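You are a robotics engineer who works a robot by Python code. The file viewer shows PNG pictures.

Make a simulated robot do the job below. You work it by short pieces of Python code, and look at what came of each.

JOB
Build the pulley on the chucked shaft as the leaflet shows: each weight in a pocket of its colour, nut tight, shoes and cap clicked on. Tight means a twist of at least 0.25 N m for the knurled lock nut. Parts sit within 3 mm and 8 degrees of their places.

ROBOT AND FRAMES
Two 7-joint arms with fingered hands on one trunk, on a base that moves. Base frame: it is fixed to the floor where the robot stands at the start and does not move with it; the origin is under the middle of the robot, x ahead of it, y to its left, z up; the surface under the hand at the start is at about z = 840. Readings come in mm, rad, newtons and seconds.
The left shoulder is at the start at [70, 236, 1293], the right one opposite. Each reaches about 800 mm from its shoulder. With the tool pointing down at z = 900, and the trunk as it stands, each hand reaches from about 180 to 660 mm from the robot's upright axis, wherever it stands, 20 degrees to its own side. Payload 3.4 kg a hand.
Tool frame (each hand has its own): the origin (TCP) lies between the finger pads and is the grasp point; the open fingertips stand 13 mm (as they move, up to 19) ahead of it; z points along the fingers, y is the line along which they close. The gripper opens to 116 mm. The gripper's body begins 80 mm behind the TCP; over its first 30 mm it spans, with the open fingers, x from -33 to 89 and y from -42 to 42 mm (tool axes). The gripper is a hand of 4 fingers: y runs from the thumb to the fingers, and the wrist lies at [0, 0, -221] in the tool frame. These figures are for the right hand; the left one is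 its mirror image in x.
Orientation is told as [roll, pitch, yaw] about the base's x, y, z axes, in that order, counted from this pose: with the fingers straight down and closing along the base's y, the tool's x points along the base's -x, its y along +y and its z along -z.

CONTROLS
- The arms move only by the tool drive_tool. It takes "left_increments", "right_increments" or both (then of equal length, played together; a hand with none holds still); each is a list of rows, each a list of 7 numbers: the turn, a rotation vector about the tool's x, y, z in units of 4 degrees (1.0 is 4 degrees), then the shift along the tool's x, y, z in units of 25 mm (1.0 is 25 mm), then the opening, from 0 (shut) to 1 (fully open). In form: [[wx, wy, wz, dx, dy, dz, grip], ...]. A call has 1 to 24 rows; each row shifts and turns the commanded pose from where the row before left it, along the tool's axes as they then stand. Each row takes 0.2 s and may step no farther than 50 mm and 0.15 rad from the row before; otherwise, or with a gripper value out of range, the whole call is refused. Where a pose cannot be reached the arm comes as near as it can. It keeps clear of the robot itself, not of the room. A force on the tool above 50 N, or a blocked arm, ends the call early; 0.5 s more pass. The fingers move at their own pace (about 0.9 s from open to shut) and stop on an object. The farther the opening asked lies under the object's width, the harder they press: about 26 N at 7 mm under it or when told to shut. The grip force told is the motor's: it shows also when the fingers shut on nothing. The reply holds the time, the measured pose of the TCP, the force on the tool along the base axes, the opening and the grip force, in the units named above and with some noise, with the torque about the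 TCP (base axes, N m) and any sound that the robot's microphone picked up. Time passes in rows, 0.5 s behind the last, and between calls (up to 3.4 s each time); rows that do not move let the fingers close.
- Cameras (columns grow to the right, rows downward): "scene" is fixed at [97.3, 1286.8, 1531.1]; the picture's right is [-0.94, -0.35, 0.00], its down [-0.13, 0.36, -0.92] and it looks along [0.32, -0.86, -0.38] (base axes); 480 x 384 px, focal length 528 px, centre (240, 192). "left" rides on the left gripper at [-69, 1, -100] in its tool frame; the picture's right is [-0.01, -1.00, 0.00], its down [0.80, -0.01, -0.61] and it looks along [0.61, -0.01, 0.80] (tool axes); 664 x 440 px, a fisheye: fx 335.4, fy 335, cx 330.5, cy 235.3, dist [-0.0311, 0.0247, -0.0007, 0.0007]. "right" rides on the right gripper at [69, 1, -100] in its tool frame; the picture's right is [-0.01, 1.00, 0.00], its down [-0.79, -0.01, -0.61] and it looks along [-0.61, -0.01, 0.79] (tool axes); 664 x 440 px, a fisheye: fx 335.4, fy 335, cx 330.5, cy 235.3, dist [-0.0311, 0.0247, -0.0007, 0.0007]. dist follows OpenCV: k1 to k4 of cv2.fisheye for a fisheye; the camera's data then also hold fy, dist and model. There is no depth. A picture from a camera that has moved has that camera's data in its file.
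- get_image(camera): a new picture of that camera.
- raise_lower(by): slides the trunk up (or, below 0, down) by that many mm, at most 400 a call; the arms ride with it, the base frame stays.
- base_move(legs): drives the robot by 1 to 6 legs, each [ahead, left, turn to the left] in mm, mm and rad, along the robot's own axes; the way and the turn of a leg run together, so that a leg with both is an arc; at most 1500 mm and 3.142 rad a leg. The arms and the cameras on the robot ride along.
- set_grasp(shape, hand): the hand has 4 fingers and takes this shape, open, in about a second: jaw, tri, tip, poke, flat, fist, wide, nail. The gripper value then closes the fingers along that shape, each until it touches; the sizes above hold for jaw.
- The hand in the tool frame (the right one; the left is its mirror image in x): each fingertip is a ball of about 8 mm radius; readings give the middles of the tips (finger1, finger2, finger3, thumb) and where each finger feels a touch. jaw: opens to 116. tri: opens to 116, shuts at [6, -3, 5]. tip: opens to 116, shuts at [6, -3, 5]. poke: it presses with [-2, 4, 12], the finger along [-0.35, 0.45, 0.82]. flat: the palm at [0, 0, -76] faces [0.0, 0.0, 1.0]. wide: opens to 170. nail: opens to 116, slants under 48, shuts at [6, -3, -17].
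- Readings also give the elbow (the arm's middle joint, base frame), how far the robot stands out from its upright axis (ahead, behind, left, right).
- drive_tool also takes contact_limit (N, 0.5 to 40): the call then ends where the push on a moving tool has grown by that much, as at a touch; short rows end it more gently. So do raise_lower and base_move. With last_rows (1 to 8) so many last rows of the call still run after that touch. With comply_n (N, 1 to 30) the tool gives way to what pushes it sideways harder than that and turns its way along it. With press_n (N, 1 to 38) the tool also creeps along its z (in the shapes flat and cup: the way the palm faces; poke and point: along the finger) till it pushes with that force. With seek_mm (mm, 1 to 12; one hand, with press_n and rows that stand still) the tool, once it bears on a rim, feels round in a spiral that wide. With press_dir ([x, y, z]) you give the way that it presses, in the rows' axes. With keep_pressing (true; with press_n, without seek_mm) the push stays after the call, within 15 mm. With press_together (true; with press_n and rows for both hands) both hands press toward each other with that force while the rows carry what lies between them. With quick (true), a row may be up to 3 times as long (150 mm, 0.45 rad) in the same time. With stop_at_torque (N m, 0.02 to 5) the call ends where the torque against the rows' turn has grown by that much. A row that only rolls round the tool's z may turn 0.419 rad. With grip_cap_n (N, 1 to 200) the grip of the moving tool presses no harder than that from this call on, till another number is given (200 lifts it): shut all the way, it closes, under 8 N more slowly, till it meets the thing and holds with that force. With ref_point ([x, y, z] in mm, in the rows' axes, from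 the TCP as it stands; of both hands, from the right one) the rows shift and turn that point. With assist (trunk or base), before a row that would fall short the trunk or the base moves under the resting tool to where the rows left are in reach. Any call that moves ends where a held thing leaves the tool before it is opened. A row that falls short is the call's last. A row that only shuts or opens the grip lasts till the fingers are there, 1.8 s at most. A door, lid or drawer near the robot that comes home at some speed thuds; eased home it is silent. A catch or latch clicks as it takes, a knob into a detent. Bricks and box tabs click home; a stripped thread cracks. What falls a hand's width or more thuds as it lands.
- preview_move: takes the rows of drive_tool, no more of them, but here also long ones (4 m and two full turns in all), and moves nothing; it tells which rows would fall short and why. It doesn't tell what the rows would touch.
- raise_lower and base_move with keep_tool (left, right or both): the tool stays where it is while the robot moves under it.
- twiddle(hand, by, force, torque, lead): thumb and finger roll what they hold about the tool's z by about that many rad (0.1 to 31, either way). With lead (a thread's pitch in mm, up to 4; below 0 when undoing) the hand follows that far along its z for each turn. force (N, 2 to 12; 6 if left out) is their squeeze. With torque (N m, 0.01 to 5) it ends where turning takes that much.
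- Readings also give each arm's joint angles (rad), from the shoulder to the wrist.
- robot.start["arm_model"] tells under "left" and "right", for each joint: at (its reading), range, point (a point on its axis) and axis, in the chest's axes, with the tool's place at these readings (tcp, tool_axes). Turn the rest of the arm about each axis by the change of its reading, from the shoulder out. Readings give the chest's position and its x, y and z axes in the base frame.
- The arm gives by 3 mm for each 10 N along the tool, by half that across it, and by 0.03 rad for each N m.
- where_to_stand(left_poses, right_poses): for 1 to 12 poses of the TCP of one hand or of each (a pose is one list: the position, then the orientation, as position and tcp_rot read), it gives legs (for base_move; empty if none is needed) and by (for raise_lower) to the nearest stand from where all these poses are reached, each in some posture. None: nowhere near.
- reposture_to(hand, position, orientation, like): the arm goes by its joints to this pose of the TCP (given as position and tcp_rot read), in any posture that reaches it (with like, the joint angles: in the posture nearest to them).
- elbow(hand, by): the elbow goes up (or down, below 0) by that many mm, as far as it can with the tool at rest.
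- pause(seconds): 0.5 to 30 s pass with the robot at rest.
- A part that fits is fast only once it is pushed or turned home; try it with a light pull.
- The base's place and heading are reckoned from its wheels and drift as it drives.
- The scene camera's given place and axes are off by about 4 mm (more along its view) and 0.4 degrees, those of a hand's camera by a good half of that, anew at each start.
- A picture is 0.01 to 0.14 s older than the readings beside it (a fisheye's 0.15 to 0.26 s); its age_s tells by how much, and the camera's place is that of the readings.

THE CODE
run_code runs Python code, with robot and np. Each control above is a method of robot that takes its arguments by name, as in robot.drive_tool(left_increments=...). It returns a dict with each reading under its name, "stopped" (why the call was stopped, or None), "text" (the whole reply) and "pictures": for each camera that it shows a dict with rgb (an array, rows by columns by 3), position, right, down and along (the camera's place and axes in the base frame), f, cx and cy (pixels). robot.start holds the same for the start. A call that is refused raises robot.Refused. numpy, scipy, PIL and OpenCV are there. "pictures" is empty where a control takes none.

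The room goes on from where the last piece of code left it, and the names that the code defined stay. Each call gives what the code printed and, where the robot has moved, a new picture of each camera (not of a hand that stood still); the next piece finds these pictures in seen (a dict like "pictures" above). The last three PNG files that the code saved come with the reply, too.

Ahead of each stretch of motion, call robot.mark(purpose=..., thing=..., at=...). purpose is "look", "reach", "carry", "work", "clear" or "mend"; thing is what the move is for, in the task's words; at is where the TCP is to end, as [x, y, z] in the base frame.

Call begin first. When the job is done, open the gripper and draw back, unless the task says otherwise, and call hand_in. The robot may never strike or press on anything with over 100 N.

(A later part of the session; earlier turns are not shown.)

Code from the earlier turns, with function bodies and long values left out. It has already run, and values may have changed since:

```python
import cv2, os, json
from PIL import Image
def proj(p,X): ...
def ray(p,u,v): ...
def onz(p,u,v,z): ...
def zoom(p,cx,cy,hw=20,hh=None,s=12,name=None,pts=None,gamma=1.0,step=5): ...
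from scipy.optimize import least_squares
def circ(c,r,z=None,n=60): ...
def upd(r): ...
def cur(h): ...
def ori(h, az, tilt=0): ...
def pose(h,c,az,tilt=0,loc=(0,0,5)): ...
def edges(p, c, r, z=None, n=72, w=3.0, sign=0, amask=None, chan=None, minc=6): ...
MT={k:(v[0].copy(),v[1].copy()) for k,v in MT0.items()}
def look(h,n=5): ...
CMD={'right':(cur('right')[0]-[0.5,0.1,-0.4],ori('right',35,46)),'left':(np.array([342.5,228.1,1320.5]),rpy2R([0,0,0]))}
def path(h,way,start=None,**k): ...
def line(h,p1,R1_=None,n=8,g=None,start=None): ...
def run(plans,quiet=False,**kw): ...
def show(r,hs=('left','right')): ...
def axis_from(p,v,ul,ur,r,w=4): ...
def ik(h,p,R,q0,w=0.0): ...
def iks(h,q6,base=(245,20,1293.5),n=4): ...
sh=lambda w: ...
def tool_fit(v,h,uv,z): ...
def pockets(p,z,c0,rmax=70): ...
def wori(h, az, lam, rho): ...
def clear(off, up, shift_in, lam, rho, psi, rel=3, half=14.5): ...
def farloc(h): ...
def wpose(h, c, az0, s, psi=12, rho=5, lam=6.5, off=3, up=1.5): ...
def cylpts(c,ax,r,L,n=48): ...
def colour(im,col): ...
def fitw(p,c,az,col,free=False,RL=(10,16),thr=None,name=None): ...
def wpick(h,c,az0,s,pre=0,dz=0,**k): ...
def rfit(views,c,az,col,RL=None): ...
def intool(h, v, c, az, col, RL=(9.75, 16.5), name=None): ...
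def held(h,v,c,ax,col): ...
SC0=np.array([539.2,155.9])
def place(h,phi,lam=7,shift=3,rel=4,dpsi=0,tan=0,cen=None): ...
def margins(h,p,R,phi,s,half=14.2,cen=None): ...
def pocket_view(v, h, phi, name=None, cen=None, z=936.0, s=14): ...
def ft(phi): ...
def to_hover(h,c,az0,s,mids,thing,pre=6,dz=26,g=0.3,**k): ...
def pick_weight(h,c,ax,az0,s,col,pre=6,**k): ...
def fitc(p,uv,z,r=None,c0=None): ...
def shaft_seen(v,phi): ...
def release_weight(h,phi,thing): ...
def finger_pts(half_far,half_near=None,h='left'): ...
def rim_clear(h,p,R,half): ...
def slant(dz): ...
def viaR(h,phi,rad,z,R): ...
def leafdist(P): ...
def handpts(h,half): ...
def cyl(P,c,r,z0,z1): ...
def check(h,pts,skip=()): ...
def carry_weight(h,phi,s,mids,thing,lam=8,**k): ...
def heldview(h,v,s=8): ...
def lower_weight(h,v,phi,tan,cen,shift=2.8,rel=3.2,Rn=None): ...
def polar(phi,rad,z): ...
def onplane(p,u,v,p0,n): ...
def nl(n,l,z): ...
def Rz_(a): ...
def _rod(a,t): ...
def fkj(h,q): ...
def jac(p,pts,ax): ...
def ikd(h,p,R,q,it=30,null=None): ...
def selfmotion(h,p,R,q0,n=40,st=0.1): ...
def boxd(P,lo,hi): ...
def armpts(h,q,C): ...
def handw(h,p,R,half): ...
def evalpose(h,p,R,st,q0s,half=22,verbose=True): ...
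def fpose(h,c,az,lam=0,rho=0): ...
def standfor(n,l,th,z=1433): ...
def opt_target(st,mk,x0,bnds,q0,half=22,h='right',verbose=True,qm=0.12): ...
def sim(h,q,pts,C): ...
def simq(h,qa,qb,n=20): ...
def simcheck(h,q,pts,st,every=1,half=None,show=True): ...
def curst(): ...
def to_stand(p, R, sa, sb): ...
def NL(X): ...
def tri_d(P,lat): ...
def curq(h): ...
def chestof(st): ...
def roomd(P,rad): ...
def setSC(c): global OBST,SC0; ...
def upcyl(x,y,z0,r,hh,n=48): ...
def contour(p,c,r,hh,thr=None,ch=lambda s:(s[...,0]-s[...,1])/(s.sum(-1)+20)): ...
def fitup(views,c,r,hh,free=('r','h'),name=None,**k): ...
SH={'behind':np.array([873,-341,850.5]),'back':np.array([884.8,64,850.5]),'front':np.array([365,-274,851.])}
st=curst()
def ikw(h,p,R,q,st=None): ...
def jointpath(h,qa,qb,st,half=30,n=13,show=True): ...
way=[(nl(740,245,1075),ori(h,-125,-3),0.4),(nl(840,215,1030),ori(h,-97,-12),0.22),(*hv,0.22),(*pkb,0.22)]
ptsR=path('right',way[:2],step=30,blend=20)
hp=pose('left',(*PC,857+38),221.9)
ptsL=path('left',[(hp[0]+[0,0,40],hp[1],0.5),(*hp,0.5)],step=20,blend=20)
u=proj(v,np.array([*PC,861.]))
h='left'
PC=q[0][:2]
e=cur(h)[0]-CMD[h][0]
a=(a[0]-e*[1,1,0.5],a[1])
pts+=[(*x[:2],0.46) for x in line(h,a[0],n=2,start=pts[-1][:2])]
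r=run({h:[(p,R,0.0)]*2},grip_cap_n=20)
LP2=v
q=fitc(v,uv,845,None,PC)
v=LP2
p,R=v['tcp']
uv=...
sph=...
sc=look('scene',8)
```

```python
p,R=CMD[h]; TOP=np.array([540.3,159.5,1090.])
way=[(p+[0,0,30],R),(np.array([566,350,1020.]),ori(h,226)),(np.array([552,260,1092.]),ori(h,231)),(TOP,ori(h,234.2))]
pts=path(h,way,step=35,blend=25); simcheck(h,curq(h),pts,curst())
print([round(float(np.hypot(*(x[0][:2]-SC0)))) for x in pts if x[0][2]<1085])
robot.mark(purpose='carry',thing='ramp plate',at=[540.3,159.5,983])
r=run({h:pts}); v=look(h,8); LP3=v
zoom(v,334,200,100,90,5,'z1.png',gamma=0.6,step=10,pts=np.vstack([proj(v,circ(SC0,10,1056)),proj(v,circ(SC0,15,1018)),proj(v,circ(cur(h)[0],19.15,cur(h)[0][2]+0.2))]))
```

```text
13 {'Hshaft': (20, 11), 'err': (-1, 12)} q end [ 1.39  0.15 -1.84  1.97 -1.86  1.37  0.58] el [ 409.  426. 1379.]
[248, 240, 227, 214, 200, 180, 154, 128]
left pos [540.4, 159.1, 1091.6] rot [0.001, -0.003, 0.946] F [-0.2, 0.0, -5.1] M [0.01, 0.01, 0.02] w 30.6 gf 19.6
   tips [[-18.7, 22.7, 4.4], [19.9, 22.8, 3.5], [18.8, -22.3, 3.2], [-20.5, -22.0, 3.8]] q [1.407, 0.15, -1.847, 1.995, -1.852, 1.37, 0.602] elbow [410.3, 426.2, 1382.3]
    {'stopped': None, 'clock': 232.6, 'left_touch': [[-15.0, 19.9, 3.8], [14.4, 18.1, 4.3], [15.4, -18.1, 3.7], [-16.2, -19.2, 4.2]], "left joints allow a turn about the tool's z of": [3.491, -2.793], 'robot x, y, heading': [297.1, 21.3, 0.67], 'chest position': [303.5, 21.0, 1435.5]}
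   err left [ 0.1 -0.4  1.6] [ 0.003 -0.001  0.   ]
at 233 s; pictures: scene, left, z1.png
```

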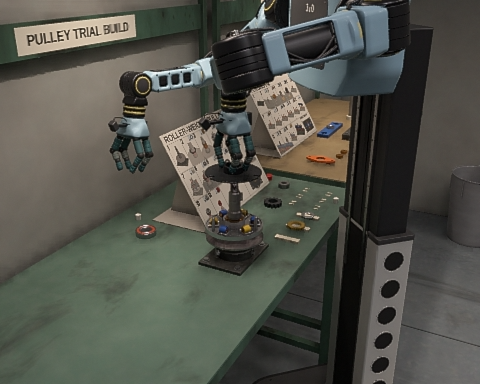

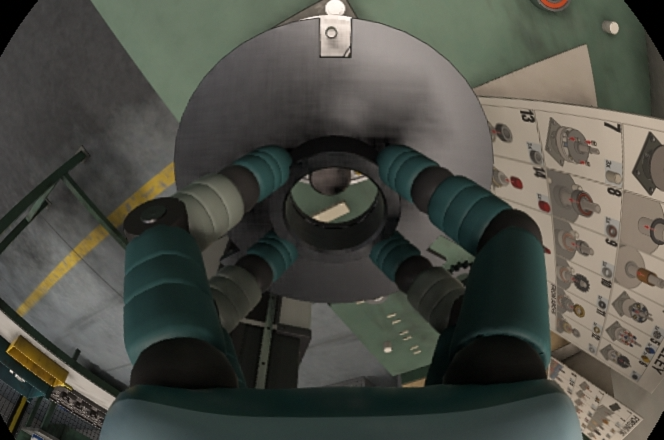

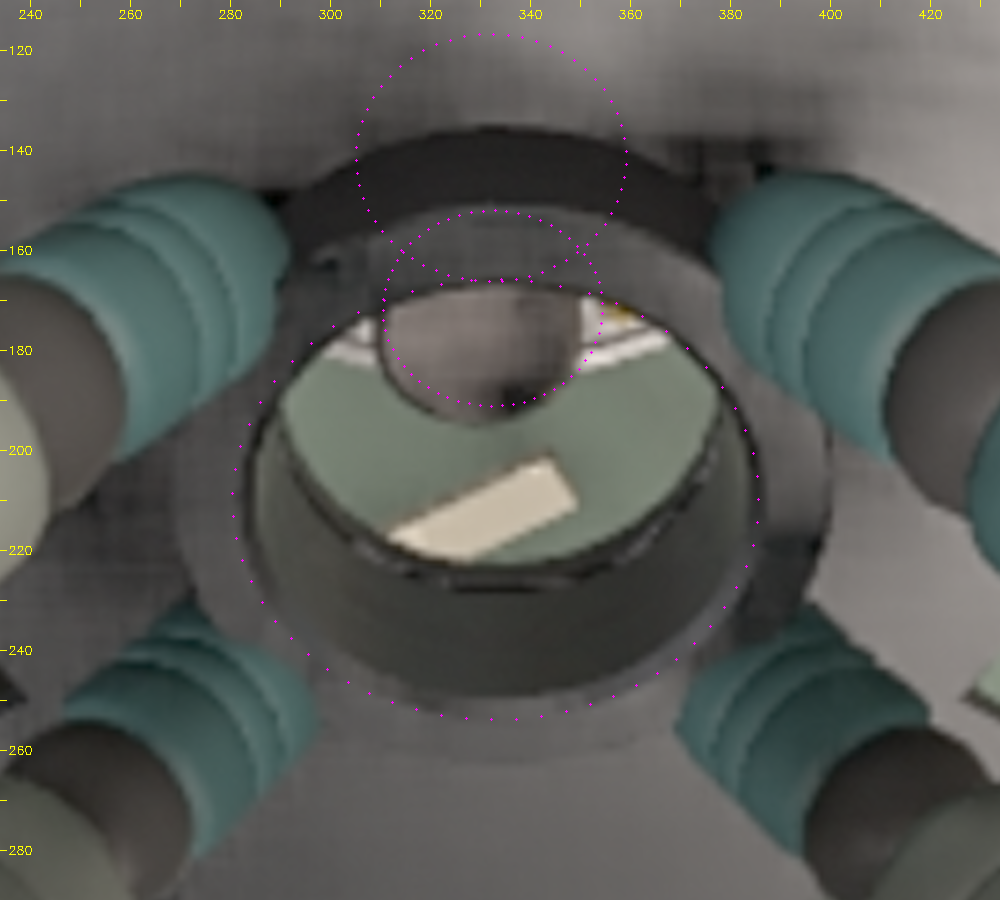

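```python
p,R=CMD[h]
pts=line(h,np.array([539.3,158.8,1040.]),n=3); r=run({h:pts},quiet=True)
pts=line(h,np.array([539.3,158.8,998.]),n=5); r=run({h:pts},contact_limit=5)
v=look(h,8); LP4=v
Image.fromarray(cv2.resize(np.clip(v['f32'],0,255).astype(np.uint8)[0:340,180:490],None,fx=3,fy=3,interpolation=cv2.INTER_CUBIC)).save('z1.png')
vr=look('right',8); zoom(vr,60,190,60,90,5,'z2.png',gamma=0.6,step=10)
```

```text
left pos [539.5, 159.0, 998.9] rot [-0.001, -0.003, 0.946] F [0.0, -0.4, -6.2] M [-0.02, 0.04, 0.01] w 31.0 gf 19.8
   tips [[-18.7, 22.7, 4.4], [19.9, 22.8, 3.5], [18.8, -22.3, 3.2], [-19.0, -21.7, 4.3]] q [1.248, 0.101, -2.005, 1.81, -2.025, 1.222, 0.567] elbow [408.6, 407.8, 1335.8]
    {'stopped': None, 'clock': 236.3, 'left_touch': [[-15.2, 20.2, 3.7], [15.3, 20.0, 3.7], [14.7, -18.2, 4.4], [-15.9, -19.2, 4.0]], "left joints allow a turn about the tool's z of": [3.665, -3.142], 'robot x, y, heading': [297.1, 21.3, 0.67], 'chest position': [303.6, 20.9, 1435.5]}
   err left [0.2 0.2 0.9] [ 0.002 -0.003  0.   ]
at 236 s; pictures: scene, left, z1.png, z2.png
```

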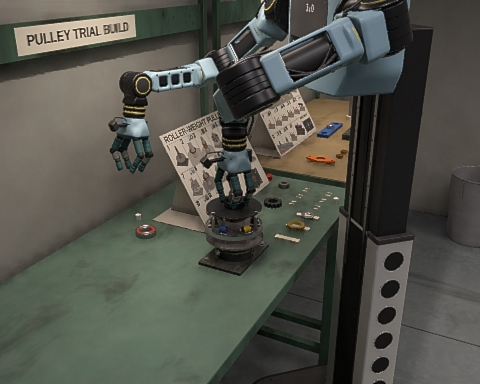

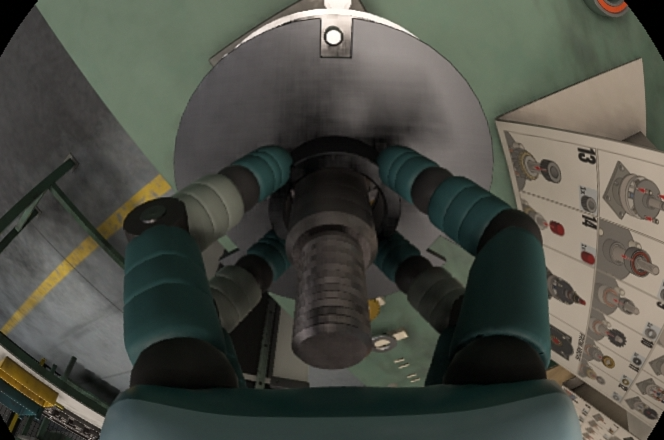

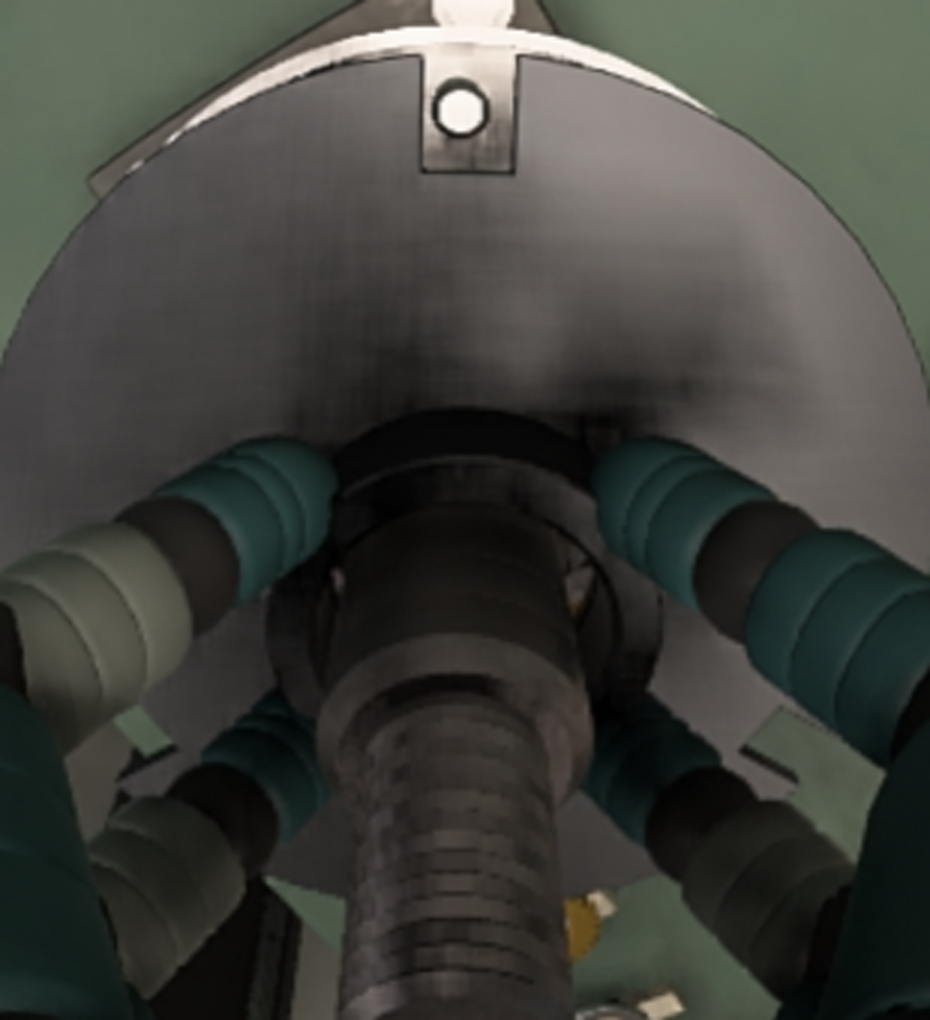

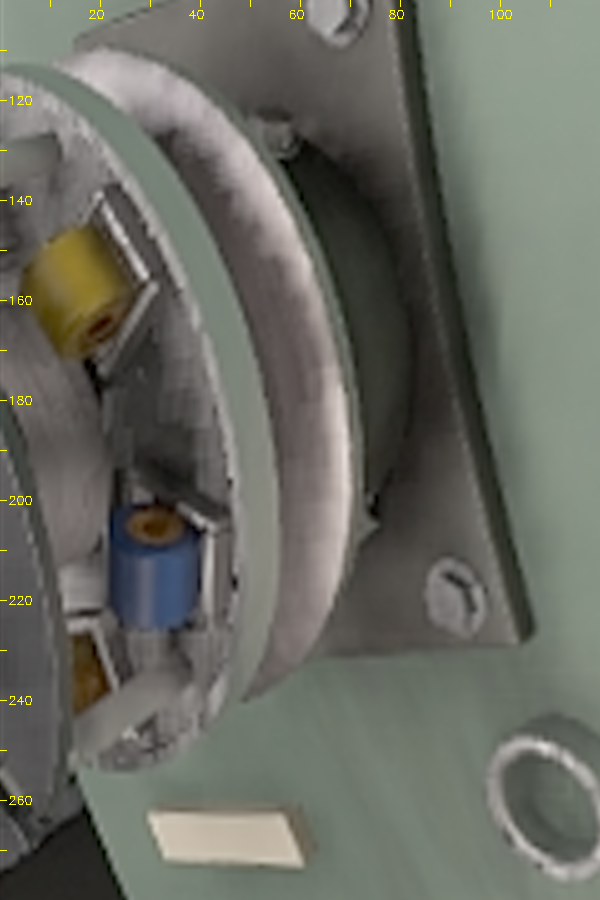

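```python
p,R=v['tcp']; T=lambda X:(R.T@(np.array(X)-p)).round(2)
pinp=onz(v,333.7,36.3,965); print('pin',pinp.round(1),T(pinp))
uv=edges(v,(*SC0,p[2]-16),68,w=3,amask=lambda a:25<abs((a-54+180)%360-180)<85,minc=3); qq=fitc(v,uv,p[2]-16,None,SC0); print('plate rim',qq,T([*qq[0][:2],p[2]-16]))
uv=edges(v,(*SC0,1018),15,w=2.5,amask=lambda a:abs((a-54+180)%360-180)<110,minc=2); 
for z in(1016,1018,1020): qq=fitc(v,uv,z,None,SC0); print('shoulder',z,qq,T([*qq[0][:2],z]))
for row,ul,ur in[(300,296,368),(320,294,370),(240,285.5,378),(205,293,371)]:
    print(row,T([*axis_from(v,row,ul,ur,15 if row<260 else 9.85,3),1000]))
uv=edges(v,(*SC0,936),72.6,w=3,sign=-1,amask=lambda a:abs((a-54+180)%360-180)<45,minc=3); qq=fitc(v,uv,936,72.6,SC0); print('sheave rim',qq,T([*qq[0][:2],936]))
zoom(v,333,280,70,100,5,'z1.png',gamma=0.5,step=10,pts=np.vstack([proj(v,circ(p,15,1018)),proj(v,circ(p,9.85,1056.5))]))
```

```text
pin [574.5 208.  965. ] [-60.12   0.35  34.08]
plate rim (array([539.73, 159.21,  67.67]), np.float64(0.07), 23) [-0.26 -0.05 16.  ]
shoulder 1016 (array([537.17, 156.97,  15.25]), np.float64(0.05), 42) [  2.96   0.69 -17.11]
shoulder 1018 (array([538.12, 158.33,  14.89]), np.float64(0.05), 42) [  1.29   0.71 -19.1 ]
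shoulder 1020 (array([539.07, 159.69,  14.53]), np.float64(0.05), 42) [ -0.37   0.73 -21.1 ]
300 [ 1.33  0.86 -1.1 ]
320 [ 1.26  0.68 -1.1 ]
Traceback (most recent call last):
  File "code136", line 7, in <module>
    print(row,T([*axis_from(v,row,ul,ur,15 if row<260 else 9.85,3),1000]))
                  ~~~~~~~~~^^^^^^^^^^^^^^^^^^^^^^^^^^^^^^^^^^^^^^^
  File "code24", line 3, in axis_from
    o,m,half=sil(p,v,ul,ur,w); return o+m*r/np.sin(half)
             ~~~^^^^^^^^^^^^^
  File "code21", line 7, in sil
    a=prof(p,v,ul-w,ul+w); b=prof(p,v,ur-w,ur+w)
  File "code21", line 3, in prof
    im=p['f32']; row=im[v-1:v+2,u0:u1+1].mean(0); g=np.linalg.norm(np.diff(row,axis=0),axis=1); i=g.argmax(); w=g[max(i-1,0):i+2]; return u0+0.5+(np.arange(max(i-1,0),max(i-1,0)+len(w))*w).sum()/w.sum()
                     ~~^^^^^^^^^^^^^^^^^
TypeError: slice indices must be integers or None or have an __index__ method
at 236 s; pictures: none, as the robot has not moved
```

```python
p,R=CMD[h]; p1=p+R@np.array([1.15,0.85,0])
pts=line(h,p1+[0,0,-3],n=1); pts+=line(h,np.array([*p1[:2],981.5]),n=6,start=pts[-1][:2])
r=run({h:pts},contact_limit=4)
v=look(h,8); LP5=v
Image.fromarray(cv2.resize(np.clip(v['f32'],0,255).astype(np.uint8)[0:340,180:490],None,fx=3,fy=3,interpolation=cv2.INTER_CUBIC)).save('z1.png')
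vr=look('right',8); zoom(vr,60,190,60,90,5,'z2.png',gamma=0.6,step=10)
```

```text
left pos [538.1, 158.8, 984.0] rot [0.001, -0.003, 0.946] F [-0.9, 1.4, -3.9] M [0.04, 0.02, -0.02] w 31.0 gf 20.5
   tips [[-18.7, 22.7, 4.4], [19.9, 22.8, 3.5], [18.8, -22.3, 3.2], [-19.0, -21.7, 4.3]] q [1.218, 0.087, -2.028, 1.77, -2.049, 1.199, 0.562] elbow [407.7, 403.5, 1331.6]
    {'stopped': None, 'clock': 238.4, 'left_touch': [[-15.0, 20.6, 4.3], [15.3, 18.7, 3.9], [15.2, -18.2, 3.8], [-15.9, -19.6, 3.6]], "left joints allow a turn about the tool's z of": [3.665, -2.967], 'robot x, y, heading': [297.0, 21.3, 0.67], 'chest position': [303.0, 21.2, 1435.5]}
   err left [0.2 0.4 2.5] [ 0.003 -0.001  0.   ]
at 238 s; pictures: scene, left, z1.png, z2.png
```

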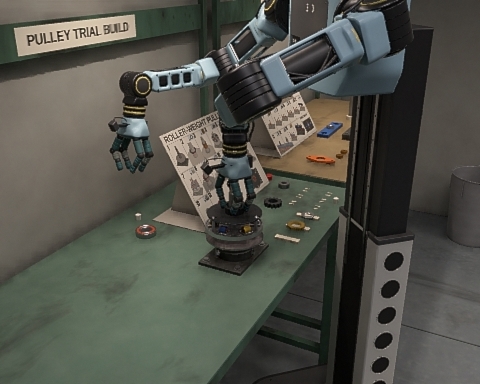

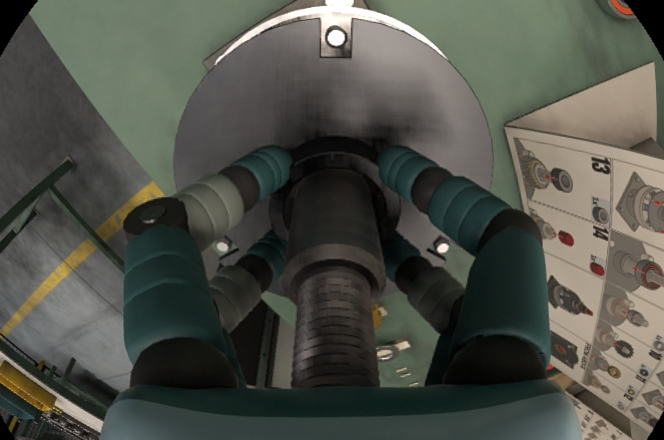

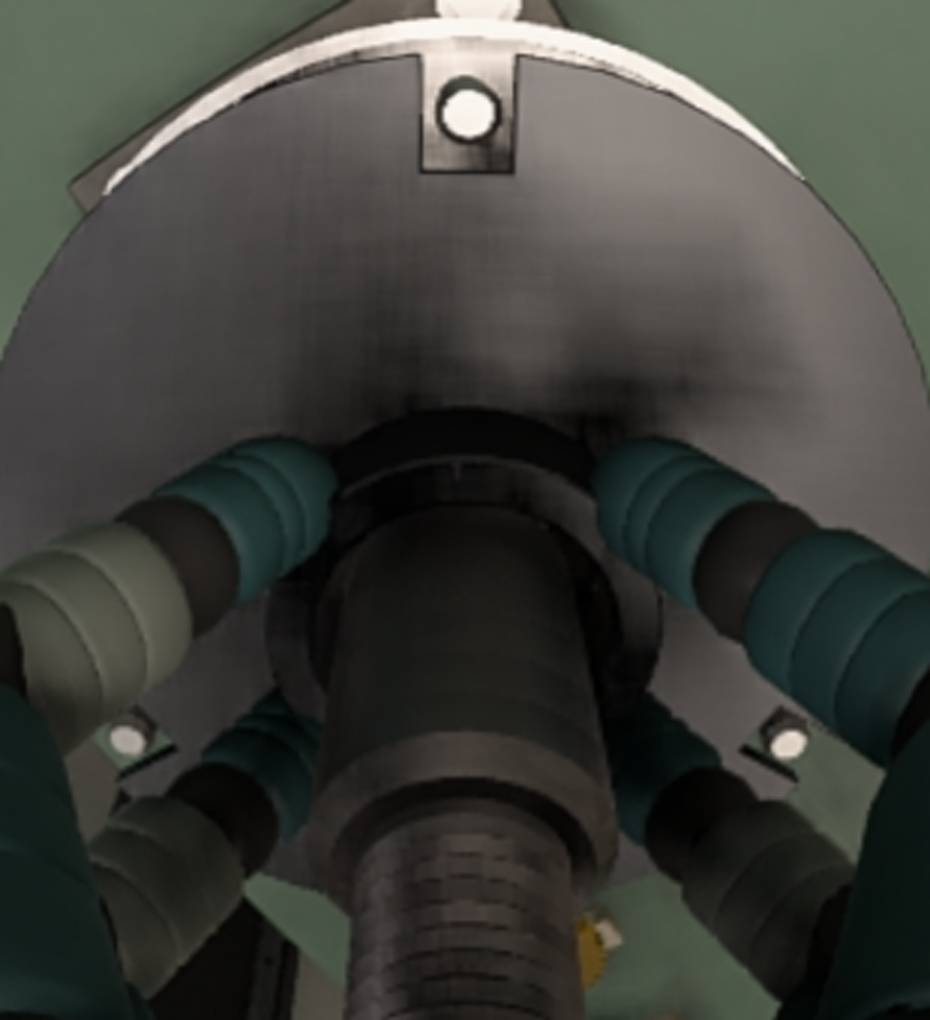

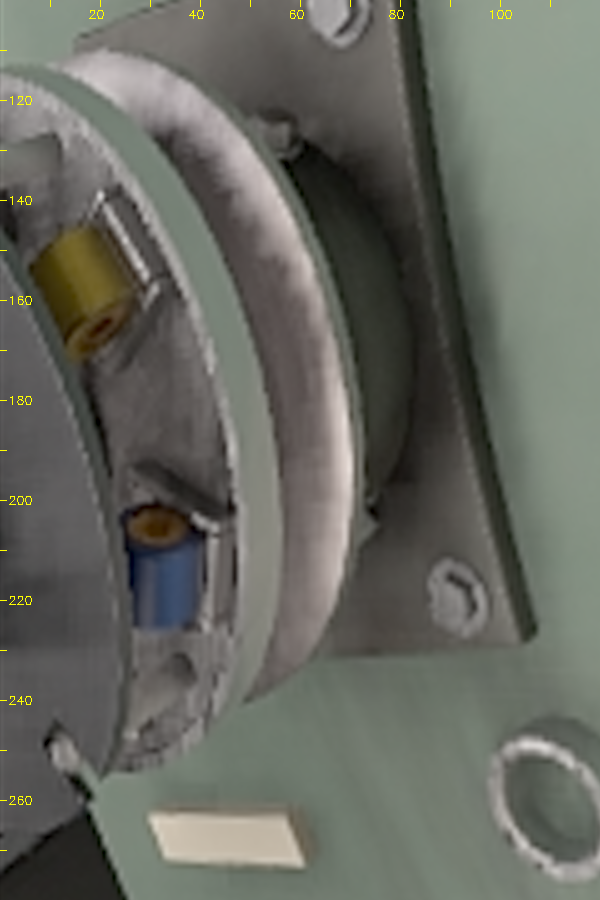

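```python
p,R=CMD[h]
robot.mark(purpose='clear',thing='ramp plate',at=list(p))
r=run({h:[(p,R,0.5),(p,R,0.5)]})
v=look(h,8); LP6=v
Image.fromarray(cv2.resize(np.clip(v['f32'],0,255).astype(np.uint8)[0:340,180:490],None,fx=3,fy=3,interpolation=cv2.INTER_CUBIC)).save('z1.png')
vr=look('right',8); zoom(vr,60,190,60,90,5,'z2.png',gamma=0.6,step=10); print(r['text'][-300:])
```

```text
left pos [538.2, 158.3, 982.0] rot [-0.001, -0.003, 0.946] F [0.0, -0.4, -0.5] M [0.0, 0.01, -0.01] w 57.1 gf 0.0
   tips [[-19.4, 36.9, 4.0], [18.7, 36.7, 5.0], [19.5, -35.8, 3.6], [-19.6, -37.0, 3.6]] q [1.216, 0.087, -2.028, 1.766, -2.051, 1.196, 0.56] elbow [405.9, 404.7, 1330.6]
    {'stopped': None, 'clock': 239.7, 'left_mean force': [-0.43, 0.64, -1.68], 'right_mean force': [0.05, 0.05, 0.06], "left joints allow a turn about the tool's z of": [3.665, -2.967], 'robot x, y, heading': [297.1, 21.3, 0.67], 'chest position': [303.2, 20.5, 1435.5]}
   err left [ 0.3 -0.1  0.5] [ 0.002 -0.003  0.   ]
a turn about the tool's z of: [3.665, -2.967]
trunk travel left (down, up): [-942.0, -3.0]
robot x, y, heading: [297.1, 21.3, 0.67]
stands out: [558.0, 263.0, 301.0, 496.0]
chest position: [303.2, 20.5, 1435.5]
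chest axes: [[0.7836, 0.6212, -0.0025], [-0.6212, 0.7836, 0.0012], [0.0027, 0.0006, 1.0]]
at 240 s; pictures: scene, left, z1.png, z2.png
```

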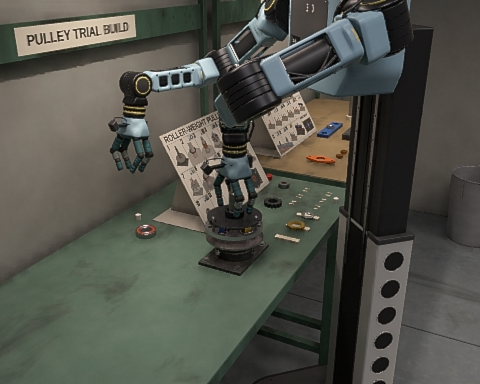

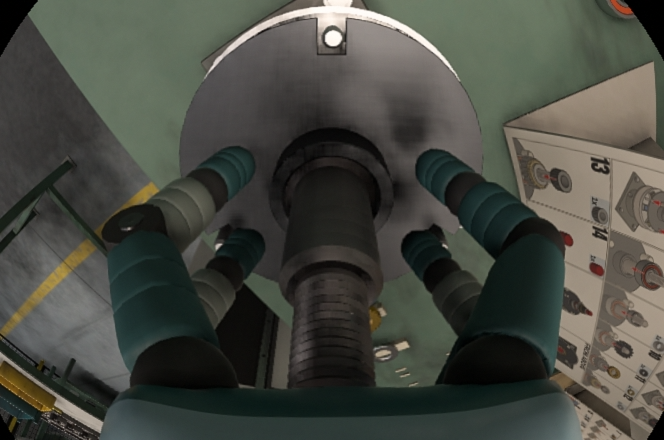

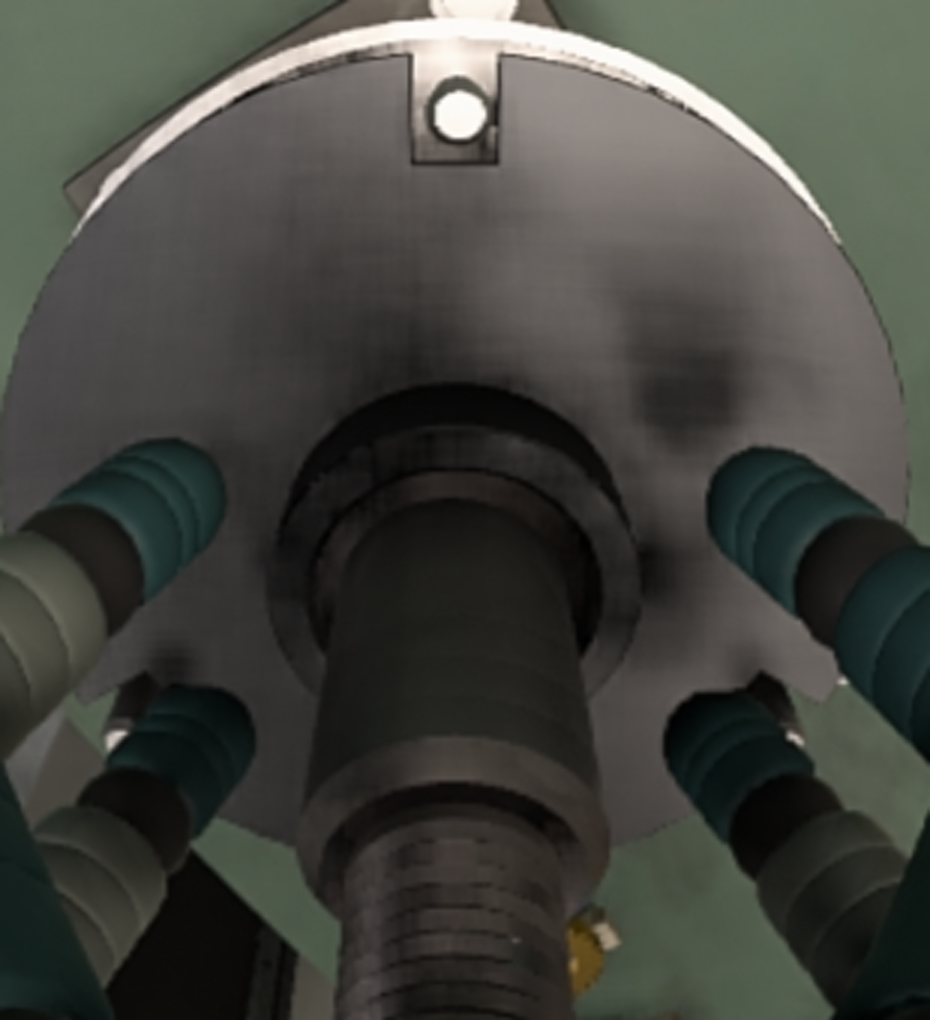

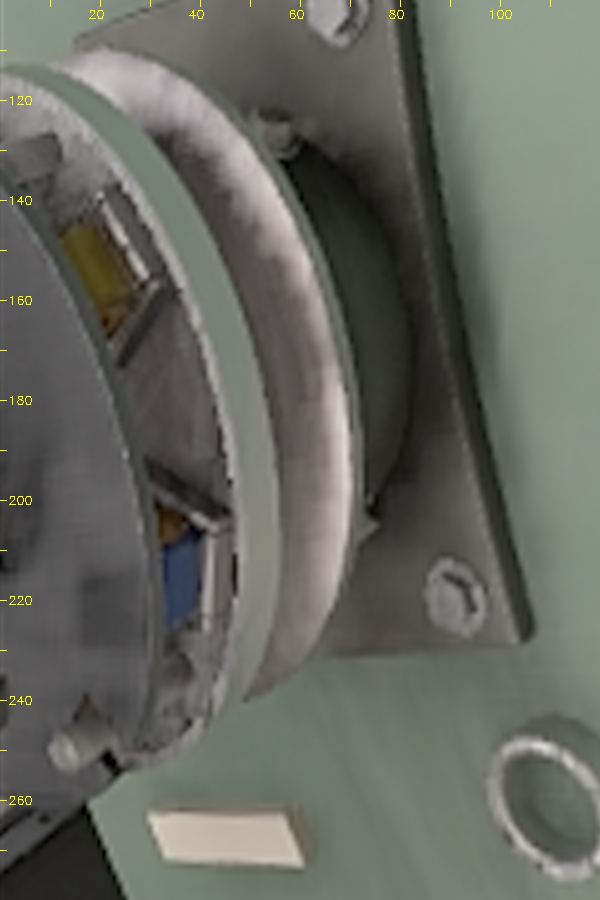

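```python
def fitplane(v,uv,r,c0,z0):
    def f(q):
        n=np.array([q[3],q[4],1.]); n/=np.linalg.norm(n); c=q[:3]; D_=np.array([ray(v,*u) for u in uv]); X=v['position']+D_*(((c-v['position'])@n)/(D_@n))[:,None]
        return np.linalg.norm(X-c,axis=1)-r
    return f
for w_,z0 in((LP5,968),(LP6,956)):
    uv=edges(w_,(538.2,158.3,z0),67.7,w=2.5,amask=lambda a:(8<abs((a-54+180)%360-180)<100) or 140<abs((a-54+180)%360-180)<160,minc=3)
    f_=fitplane(w_,uv,67.65,SC0,z0); s_=least_squares(lambda q:f_(np.r_[q,0,0]),[*SC0,z0],loss='cauchy',f_scale=0.3); print(s_.x.round(2),np.median(abs(s_.fun)).round(2),len(uv))
    s_=least_squares(f_,[*SC0,z0,0,0],loss='cauchy',f_scale=0.3); print(s_.x.round(3),np.median(abs(s_.fun)).round(2))
zoom(LP6,332,180,70,60,7,'z1.png',gamma=0.4,step=10,pts=np.vstack([proj(LP6,circ((538.2,158.3),18,968)),proj(LP6,circ((538.2,158.3),24.3,971))]))
sc=look('scene',8); zoom(sc,235,228,40,30,11,'z2.png',gamma=0.55)
```

```text
[538.61 159.24 968.33] 0.22 42
[538.6   159.281 968.06    0.006   0.002] 0.24
[537.96 159.47 957.27] 0.17 38
[537.997 159.558 957.088   0.003   0.004] 0.18
at 240 s; pictures: z1.png, z2.png
```

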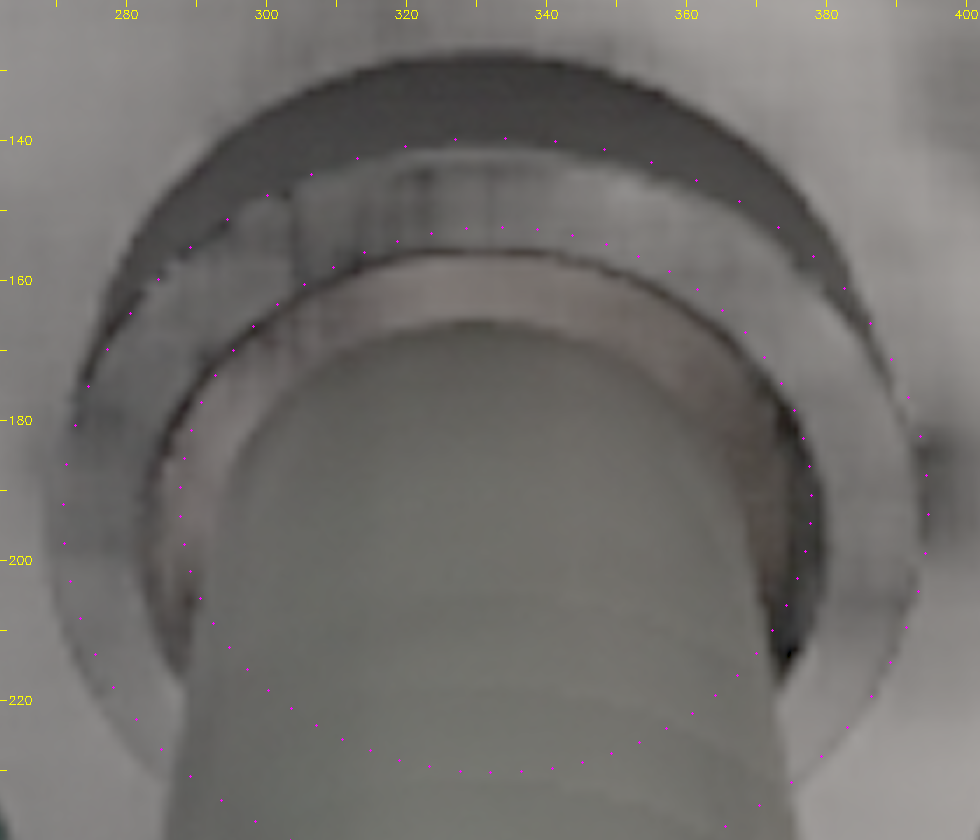

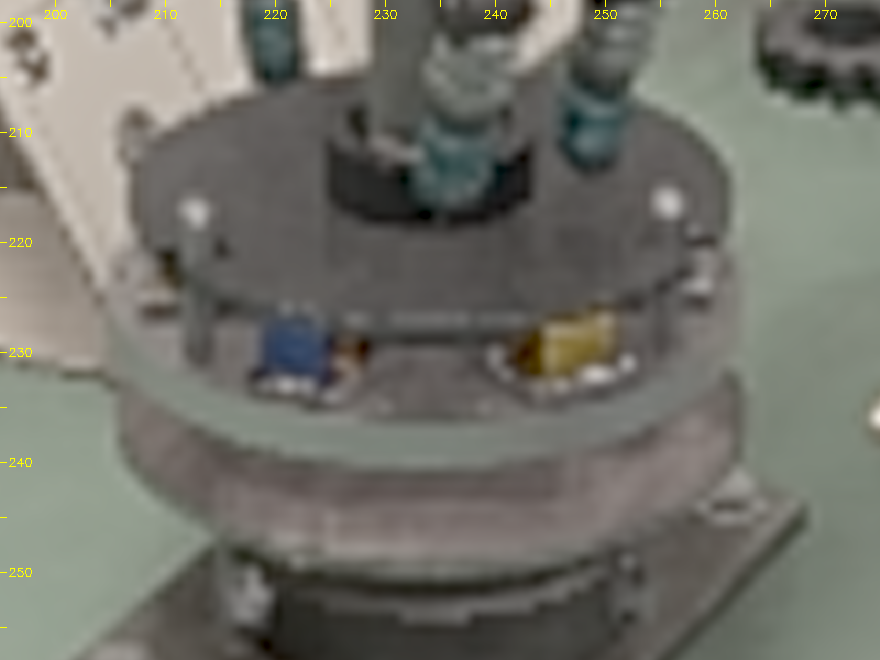

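```python
setSC([538.6,159.0])
h='left'; p,R=CMD[h]; f,l=ft(54.2)
OBS=(np.array([503,337,1053.]),ori(h,281,25))
way=[(p+[0,0,22],R,0.55),(p-55*f+[0,0,45],ori(h,238),0.6),(np.array([545,290,1050.]),ori(h,262,14),0.7),(*OBS,0.7)]
pts=path(h,way,step=30,blend=15); simcheck(h,curq(h),pts,curst())
robot.mark(purpose='clear',thing='ramp plate',at=list(OBS[0]))
r=run({h:pts})
pkb=fpose('right',SH['back'],-86,15,0)
robot.mark(purpose='reach',thing='white shoe',at=list(pkb[0]))
r=upd(robot.elbow(hand='right',by=150)); show(r,('right',))
h='right'; hv=(pkb[0]+[-2,4,40],pkb[1])
pts=path(h,[(hv[0]+[-4,10,45],hv[1],0.22),(*hv,0.22),(*pkb,0.22)],step=30,blend=15); qs=simcheck(h,curq(h),pts,curst())
vr=look('right',8); fitup([vr],(884,64,839),7.8,15.7); LO1=look('left',8)
```

```text
11 {'Hshaft': (17, 0), 'err': (-1, 10)} q end [ 1.24  0.93 -1.77  1.92 -1.51  1.    0.4 ] el [ 217.  516. 1370.]
left pos [501.9, 338.2, 1053.4] rot [-0.003, 0.437, 1.755] F [0.4, -0.2, 0.2] M [-0.03, 0.02, 0.03] w 81.4 gf 0.2
   tips [[-18.9, 48.9, 5.1], [18.6, 49.1, 5.2], [19.1, -48.0, 4.0], [-18.6, -47.8, 4.9]] q [1.251, 0.942, -1.782, 1.941, -1.51, 0.993, 0.405] elbow [215.3, 514.5, 1370.8]
    {'stopped': None, 'clock': 243.0, "left joints allow a turn about the tool's z of": [3.316, -2.618], 'robot x, y, heading': [297.1, 21.3, 0.67], 'chest position': [301.4, 21.3, 1434.1]}
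   err left [-1.1  1.2  0.4] [-0.    -0.003 -0.007]
right pos [860.5, 120.6, 1030.5] rot [0.004, 0.213, -1.693] F [1.0, 0.2, 0.3] M [-0.02, -0.02, 0.01] w 26.8 gf 0.0
   tips [[18.8, 20.8, 4.9], [-18.1, 20.9, 4.8], [-19.0, -21.3, 5.3], [18.1, -20.8, 4.2]] q [1.499, 0.949, -2.07, 1.609, 1.518, -0.803, 1.47] elbow [768.9, -172.2, 1408.8]
    {'stopped': None, 'clock': 245.0, 'robot x, y, heading': [297.1, 21.3, 0.67], 'chest position': [302.8, 22.3, 1435.3]}
8 {'Aleaf': (8, 7), 'Awall': (25, 7), 'Hleaf': (15, 0), 'Hwall': (21, 7), 'err': (0, 7)} q end [ 0.96  0.66 -1.88  0.85  1.97 -0.57  0.57] el [ 737. -121. 1296.]
cyl [887.37  62.72 839.     8.4   12.75] res 0.14
at 245 s; pictures: scene, left
```

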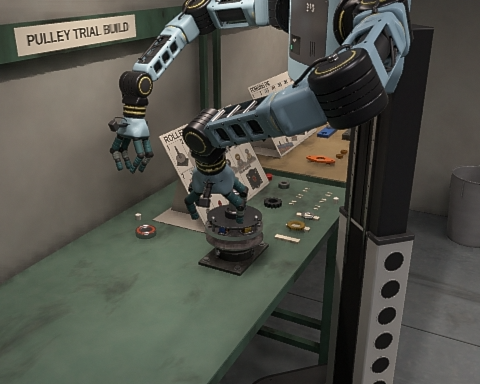

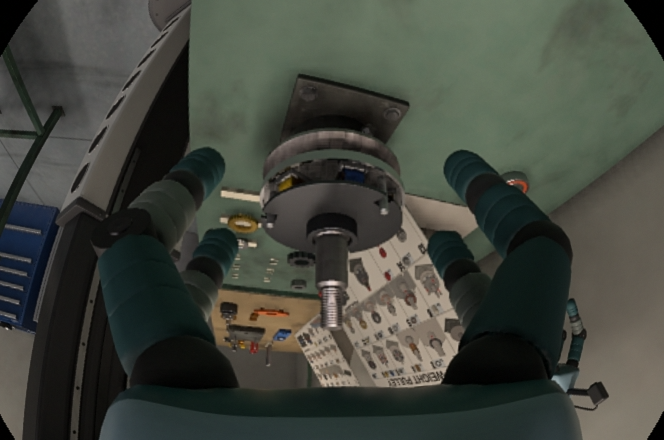

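```python
SH['back']=np.array([886,63,850.5]); pkb=fpose('right',SH['back'],-86,15,0); hv=(pkb[0]+[-1,2,28],pkb[1])
pts=path(h,[(hv[0]+[-5,12,55],hv[1],0.26),(*hv,0.26)],step=30,blend=15)
r=run({h:pts}); v=look(h,8); RS1=v
q=fitup([v],(886,63,839),7.8,15.7,name='z1.png'); q=fitup([v],(886,63,839),7.8,15.7,free=('z',)); q=fitup([v,vr],(886,63,839),7.8,15.7,free=('z','r','h'))
simcheck(h,curq(h),line(h,*pkb,n=3,g=0.22),curst())
sc=look('scene',8); P,rad,el=armpts(h,curq(h),chestof(curst())); zoom(sc,175,130,60,60,7,'z2.png',gamma=0.7,pts=proj(sc,P[12:]))
```

```text
right pos [884.6, 83.9, 889.3] rot [-0.002, 0.266, -1.505] F [-0.3, -0.2, 0.2] M [-0.02, 0.03, -0.02] w 30.4 gf 0.0
   tips [[19.2, 24.1, 4.5], [-19.3, 22.6, 5.0], [-18.9, -23.4, 4.7], [17.9, -22.8, 4.3]] q [1.052, 0.759, -1.925, 1.031, 1.876, -0.572, 0.712] elbow [749.1, -140.4, 1320.2]
    {'stopped': None, 'clock': 246.9, "right joints allow a turn about the tool's z of": [2.618, -3.665], 'robot x, y, heading': [297.1, 21.3, 0.67], 'chest position': [302.8, 22.3, 1435.3]}
   err right [0.8 1.8 1.5] [ 0.004  0.002 -0.003]
cyl [886.47  64.76 839.     8.12  13.25] res 0.2
cyl [886.35  64.66 837.27   7.8   15.7 ] res 0.24
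cyl [886.39  66.33 843.54   7.9   12.8 ] res 0.34
3 {'Aleaf': (8, 2), 'Awall': (23, 2), 'Hleaf': (37, 0), 'Hwall': (19, 2), 'err': (0, 2)} q end [ 0.95  0.66 -1.86  0.84  1.96 -0.58  0.57] el [ 737. -122. 1295.]
at 247 s; pictures: scene, right, z1.png, z2.png
```

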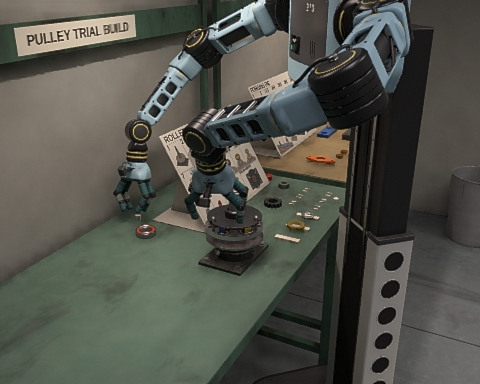

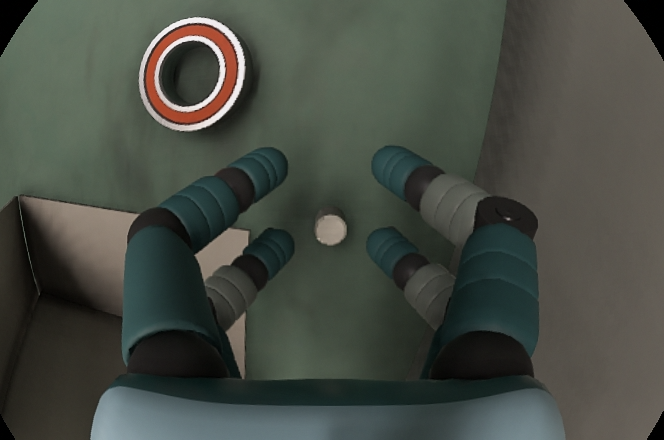

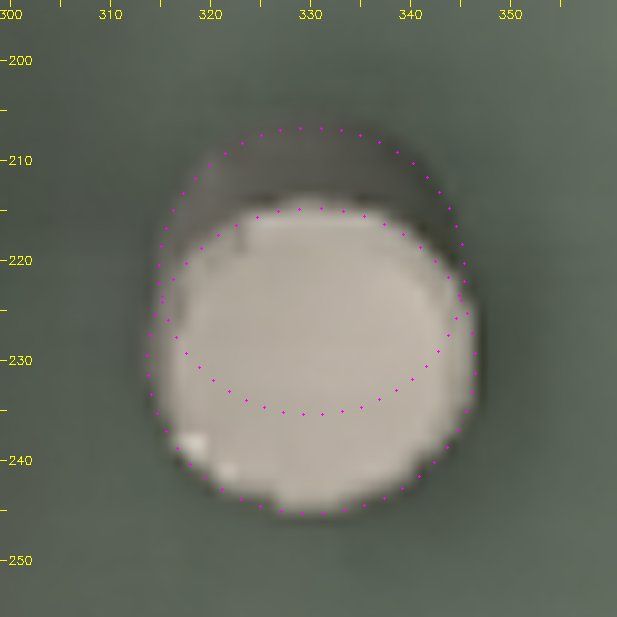

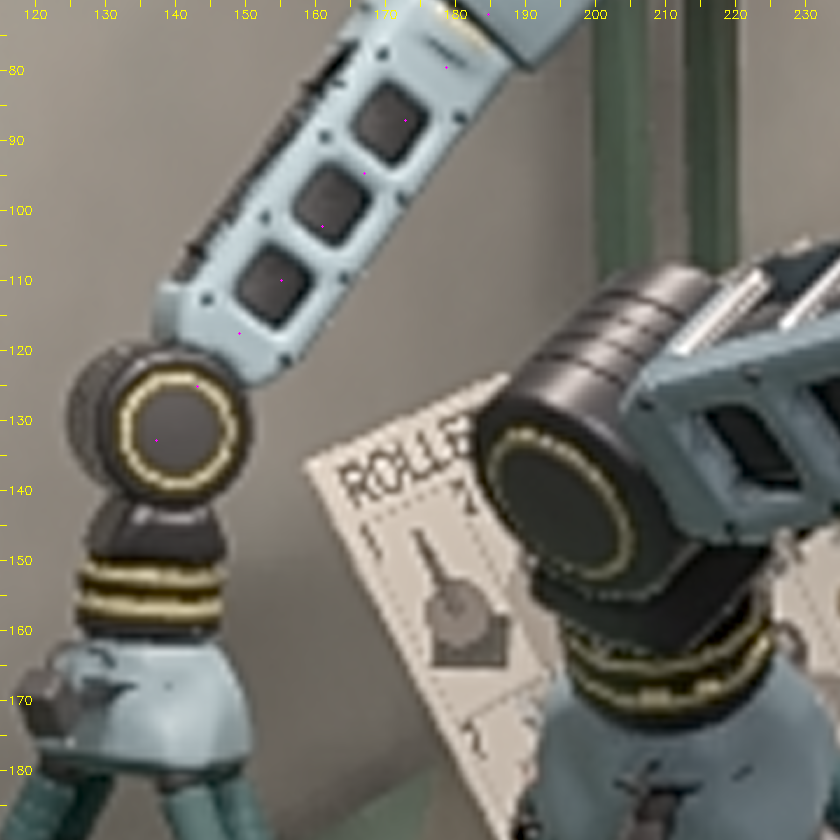

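```python
def shoetop(v,c,z,r=7.9):
    cn=contour(v,(c[0],c[1],z-6),r,6,ch=lambda s:s.sum(-1)/3); q,res,n=fitc(v,cn,z,None,np.array(c[:2])); print('top',z,q,res); return q
for z in(853,855.5,858): shoetop(RS1,(886,64),z); shoetop(vr,(886,64),z)
q=shoetop(RS1,(886,64),855.5); c=np.array([*q[:2],850.5])
e=cur(h)[0]-CMD[h][0]; a=fpose(h,c,-86,15,0); a=(a[0]-e*[1,1,0.5],a[1])
r=run({h:line(h,a[0]+[0,0,10],a[1],n=2,g=0.24)+[(a[0]+[0,0,5],a[1],0.24),(*a,0.24)]},contact_limit=3)
v=look(h,8); RS2=v; q=shoetop(v,c,855.5); p,R=v['tcp']; print('in tool',(R.T@(np.array([*q[:2],850.5])-p)).round(2)); fitup([v],(*q[:2],840),7.8,15.5,name='z1.png')
```

```text
top 853 [886.48  65.41   7.71] 0.12
top 853 [886.91  63.52   7.8 ] 0.12
top 855.5 [886.43  66.38   7.58] 0.12
top 855.5 [886.74  64.41   7.74] 0.12
top 858 [886.37  67.35   7.45] 0.12
top 858 [886.57  65.3    7.67] 0.12
top 855.5 [886.43  66.38   7.58] 0.12
right pos [886.7, 83.6, 858.9] rot [0.0, 0.266, -1.505] F [0.4, -0.9, 1.2] M [-0.01, -0.05, 0.0] w 28.8 gf 0.0
   tips [[19.0, 21.7, 4.0], [-18.3, 22.2, 4.3], [-18.8, -20.1, 4.2], [17.9, -21.4, 4.2]] q [0.949, 0.667, -1.848, 0.848, 1.944, -0.576, 0.579] elbow [738.0, -120.9, 1295.4]
    {'stopped': None, 'clock': 248.7, 'right_touch': [None, [-23.8, 24.0, 14.2], [-22.7, -22.9, 13.8], None], "right joints allow a turn about the tool's z of": [2.793, -3.491], 'robot x, y, heading': [297.1, 21.3, 0.67], 'chest position': [302.5, 22.3, 1435.3]}
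   err right [ 2.3  1.8 -0.1] [ 0.004  0.    -0.004]
top 855.5 [886.26  67.31   7.57] 0.12
in tool [-17.86  -1.51   3.84]
cyl [886.36  66.26 840.     8.06  14.01] res 0.24
at 249 s; pictures: scene, right, z1.png
```

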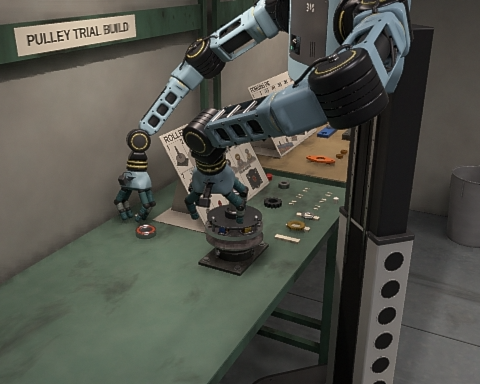

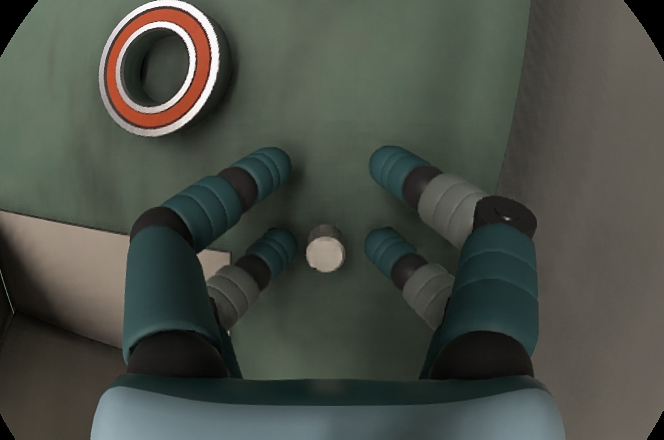

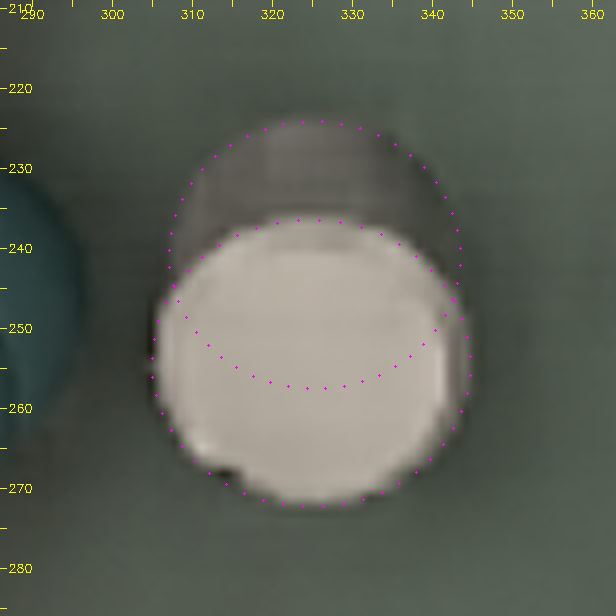

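```python
p,R=v['tcp']; loc=R.T@(np.array([886.36,66.26,850.3])-p); tips=np.array(v['tips']); mid=(tips[1]+tips[2])/2; print(loc.round(2),mid)
d=R@np.array([loc[0]-mid[0],loc[1]-0.4,0]); d[2]=0.7; print(d)
p,R=CMD[h]
r=run({h:[(p+d,R,0.16),(p+d,R,0.0),(p+d,R,0.0)]},grip_cap_n=16)
v=look(h,8); RS3=v; q=fitup([v],(886.3,66.3,840),8,14,name='z1.png')
```

```text
[-18.93  -1.48   3.76] [-18.55   1.05   4.25]
[-1.85098033 -0.49239499  0.7       ]
right pos [884.7, 83.1, 858.6] rot [0.0, 0.265, -1.505] F [-0.3, -0.9, 0.5] M [-0.04, -0.05, 0.0] w 3.3 gf 16.0
   tips [[19.1, 6.0, 3.1], [-19.4, 13.8, 4.4], [-19.1, -12.6, 4.0], [18.2, -3.6, 2.7]] q [0.953, 0.674, -1.855, 0.864, 1.936, -0.571, 0.593] elbow [735.7, -124.4, 1293.2]
    {'stopped': None, 'clock': 250.9, 'left_mean force': [-0.1, -0.28, -0.25], 'right_mean force': [0.25, 0.39, 0.58], 'right_touch': [None, [-17.7, 9.0, 3.9], [-19.1, -5.7, 4.1], None], "right joints allow a turn about the tool's z of": [2.793, -3.491], 'robot x, y, heading': [297.0, 21.3, 0.67], 'chest position': [302.8, 22.4, 1435.3]}
   err right [ 2.1  1.8 -1.1] [ 0.003  0.    -0.004]
cyl [887.34  67.39 840.     6.87  18.62] res 0.46
at 251 s; pictures: scene, right, z1.png
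```

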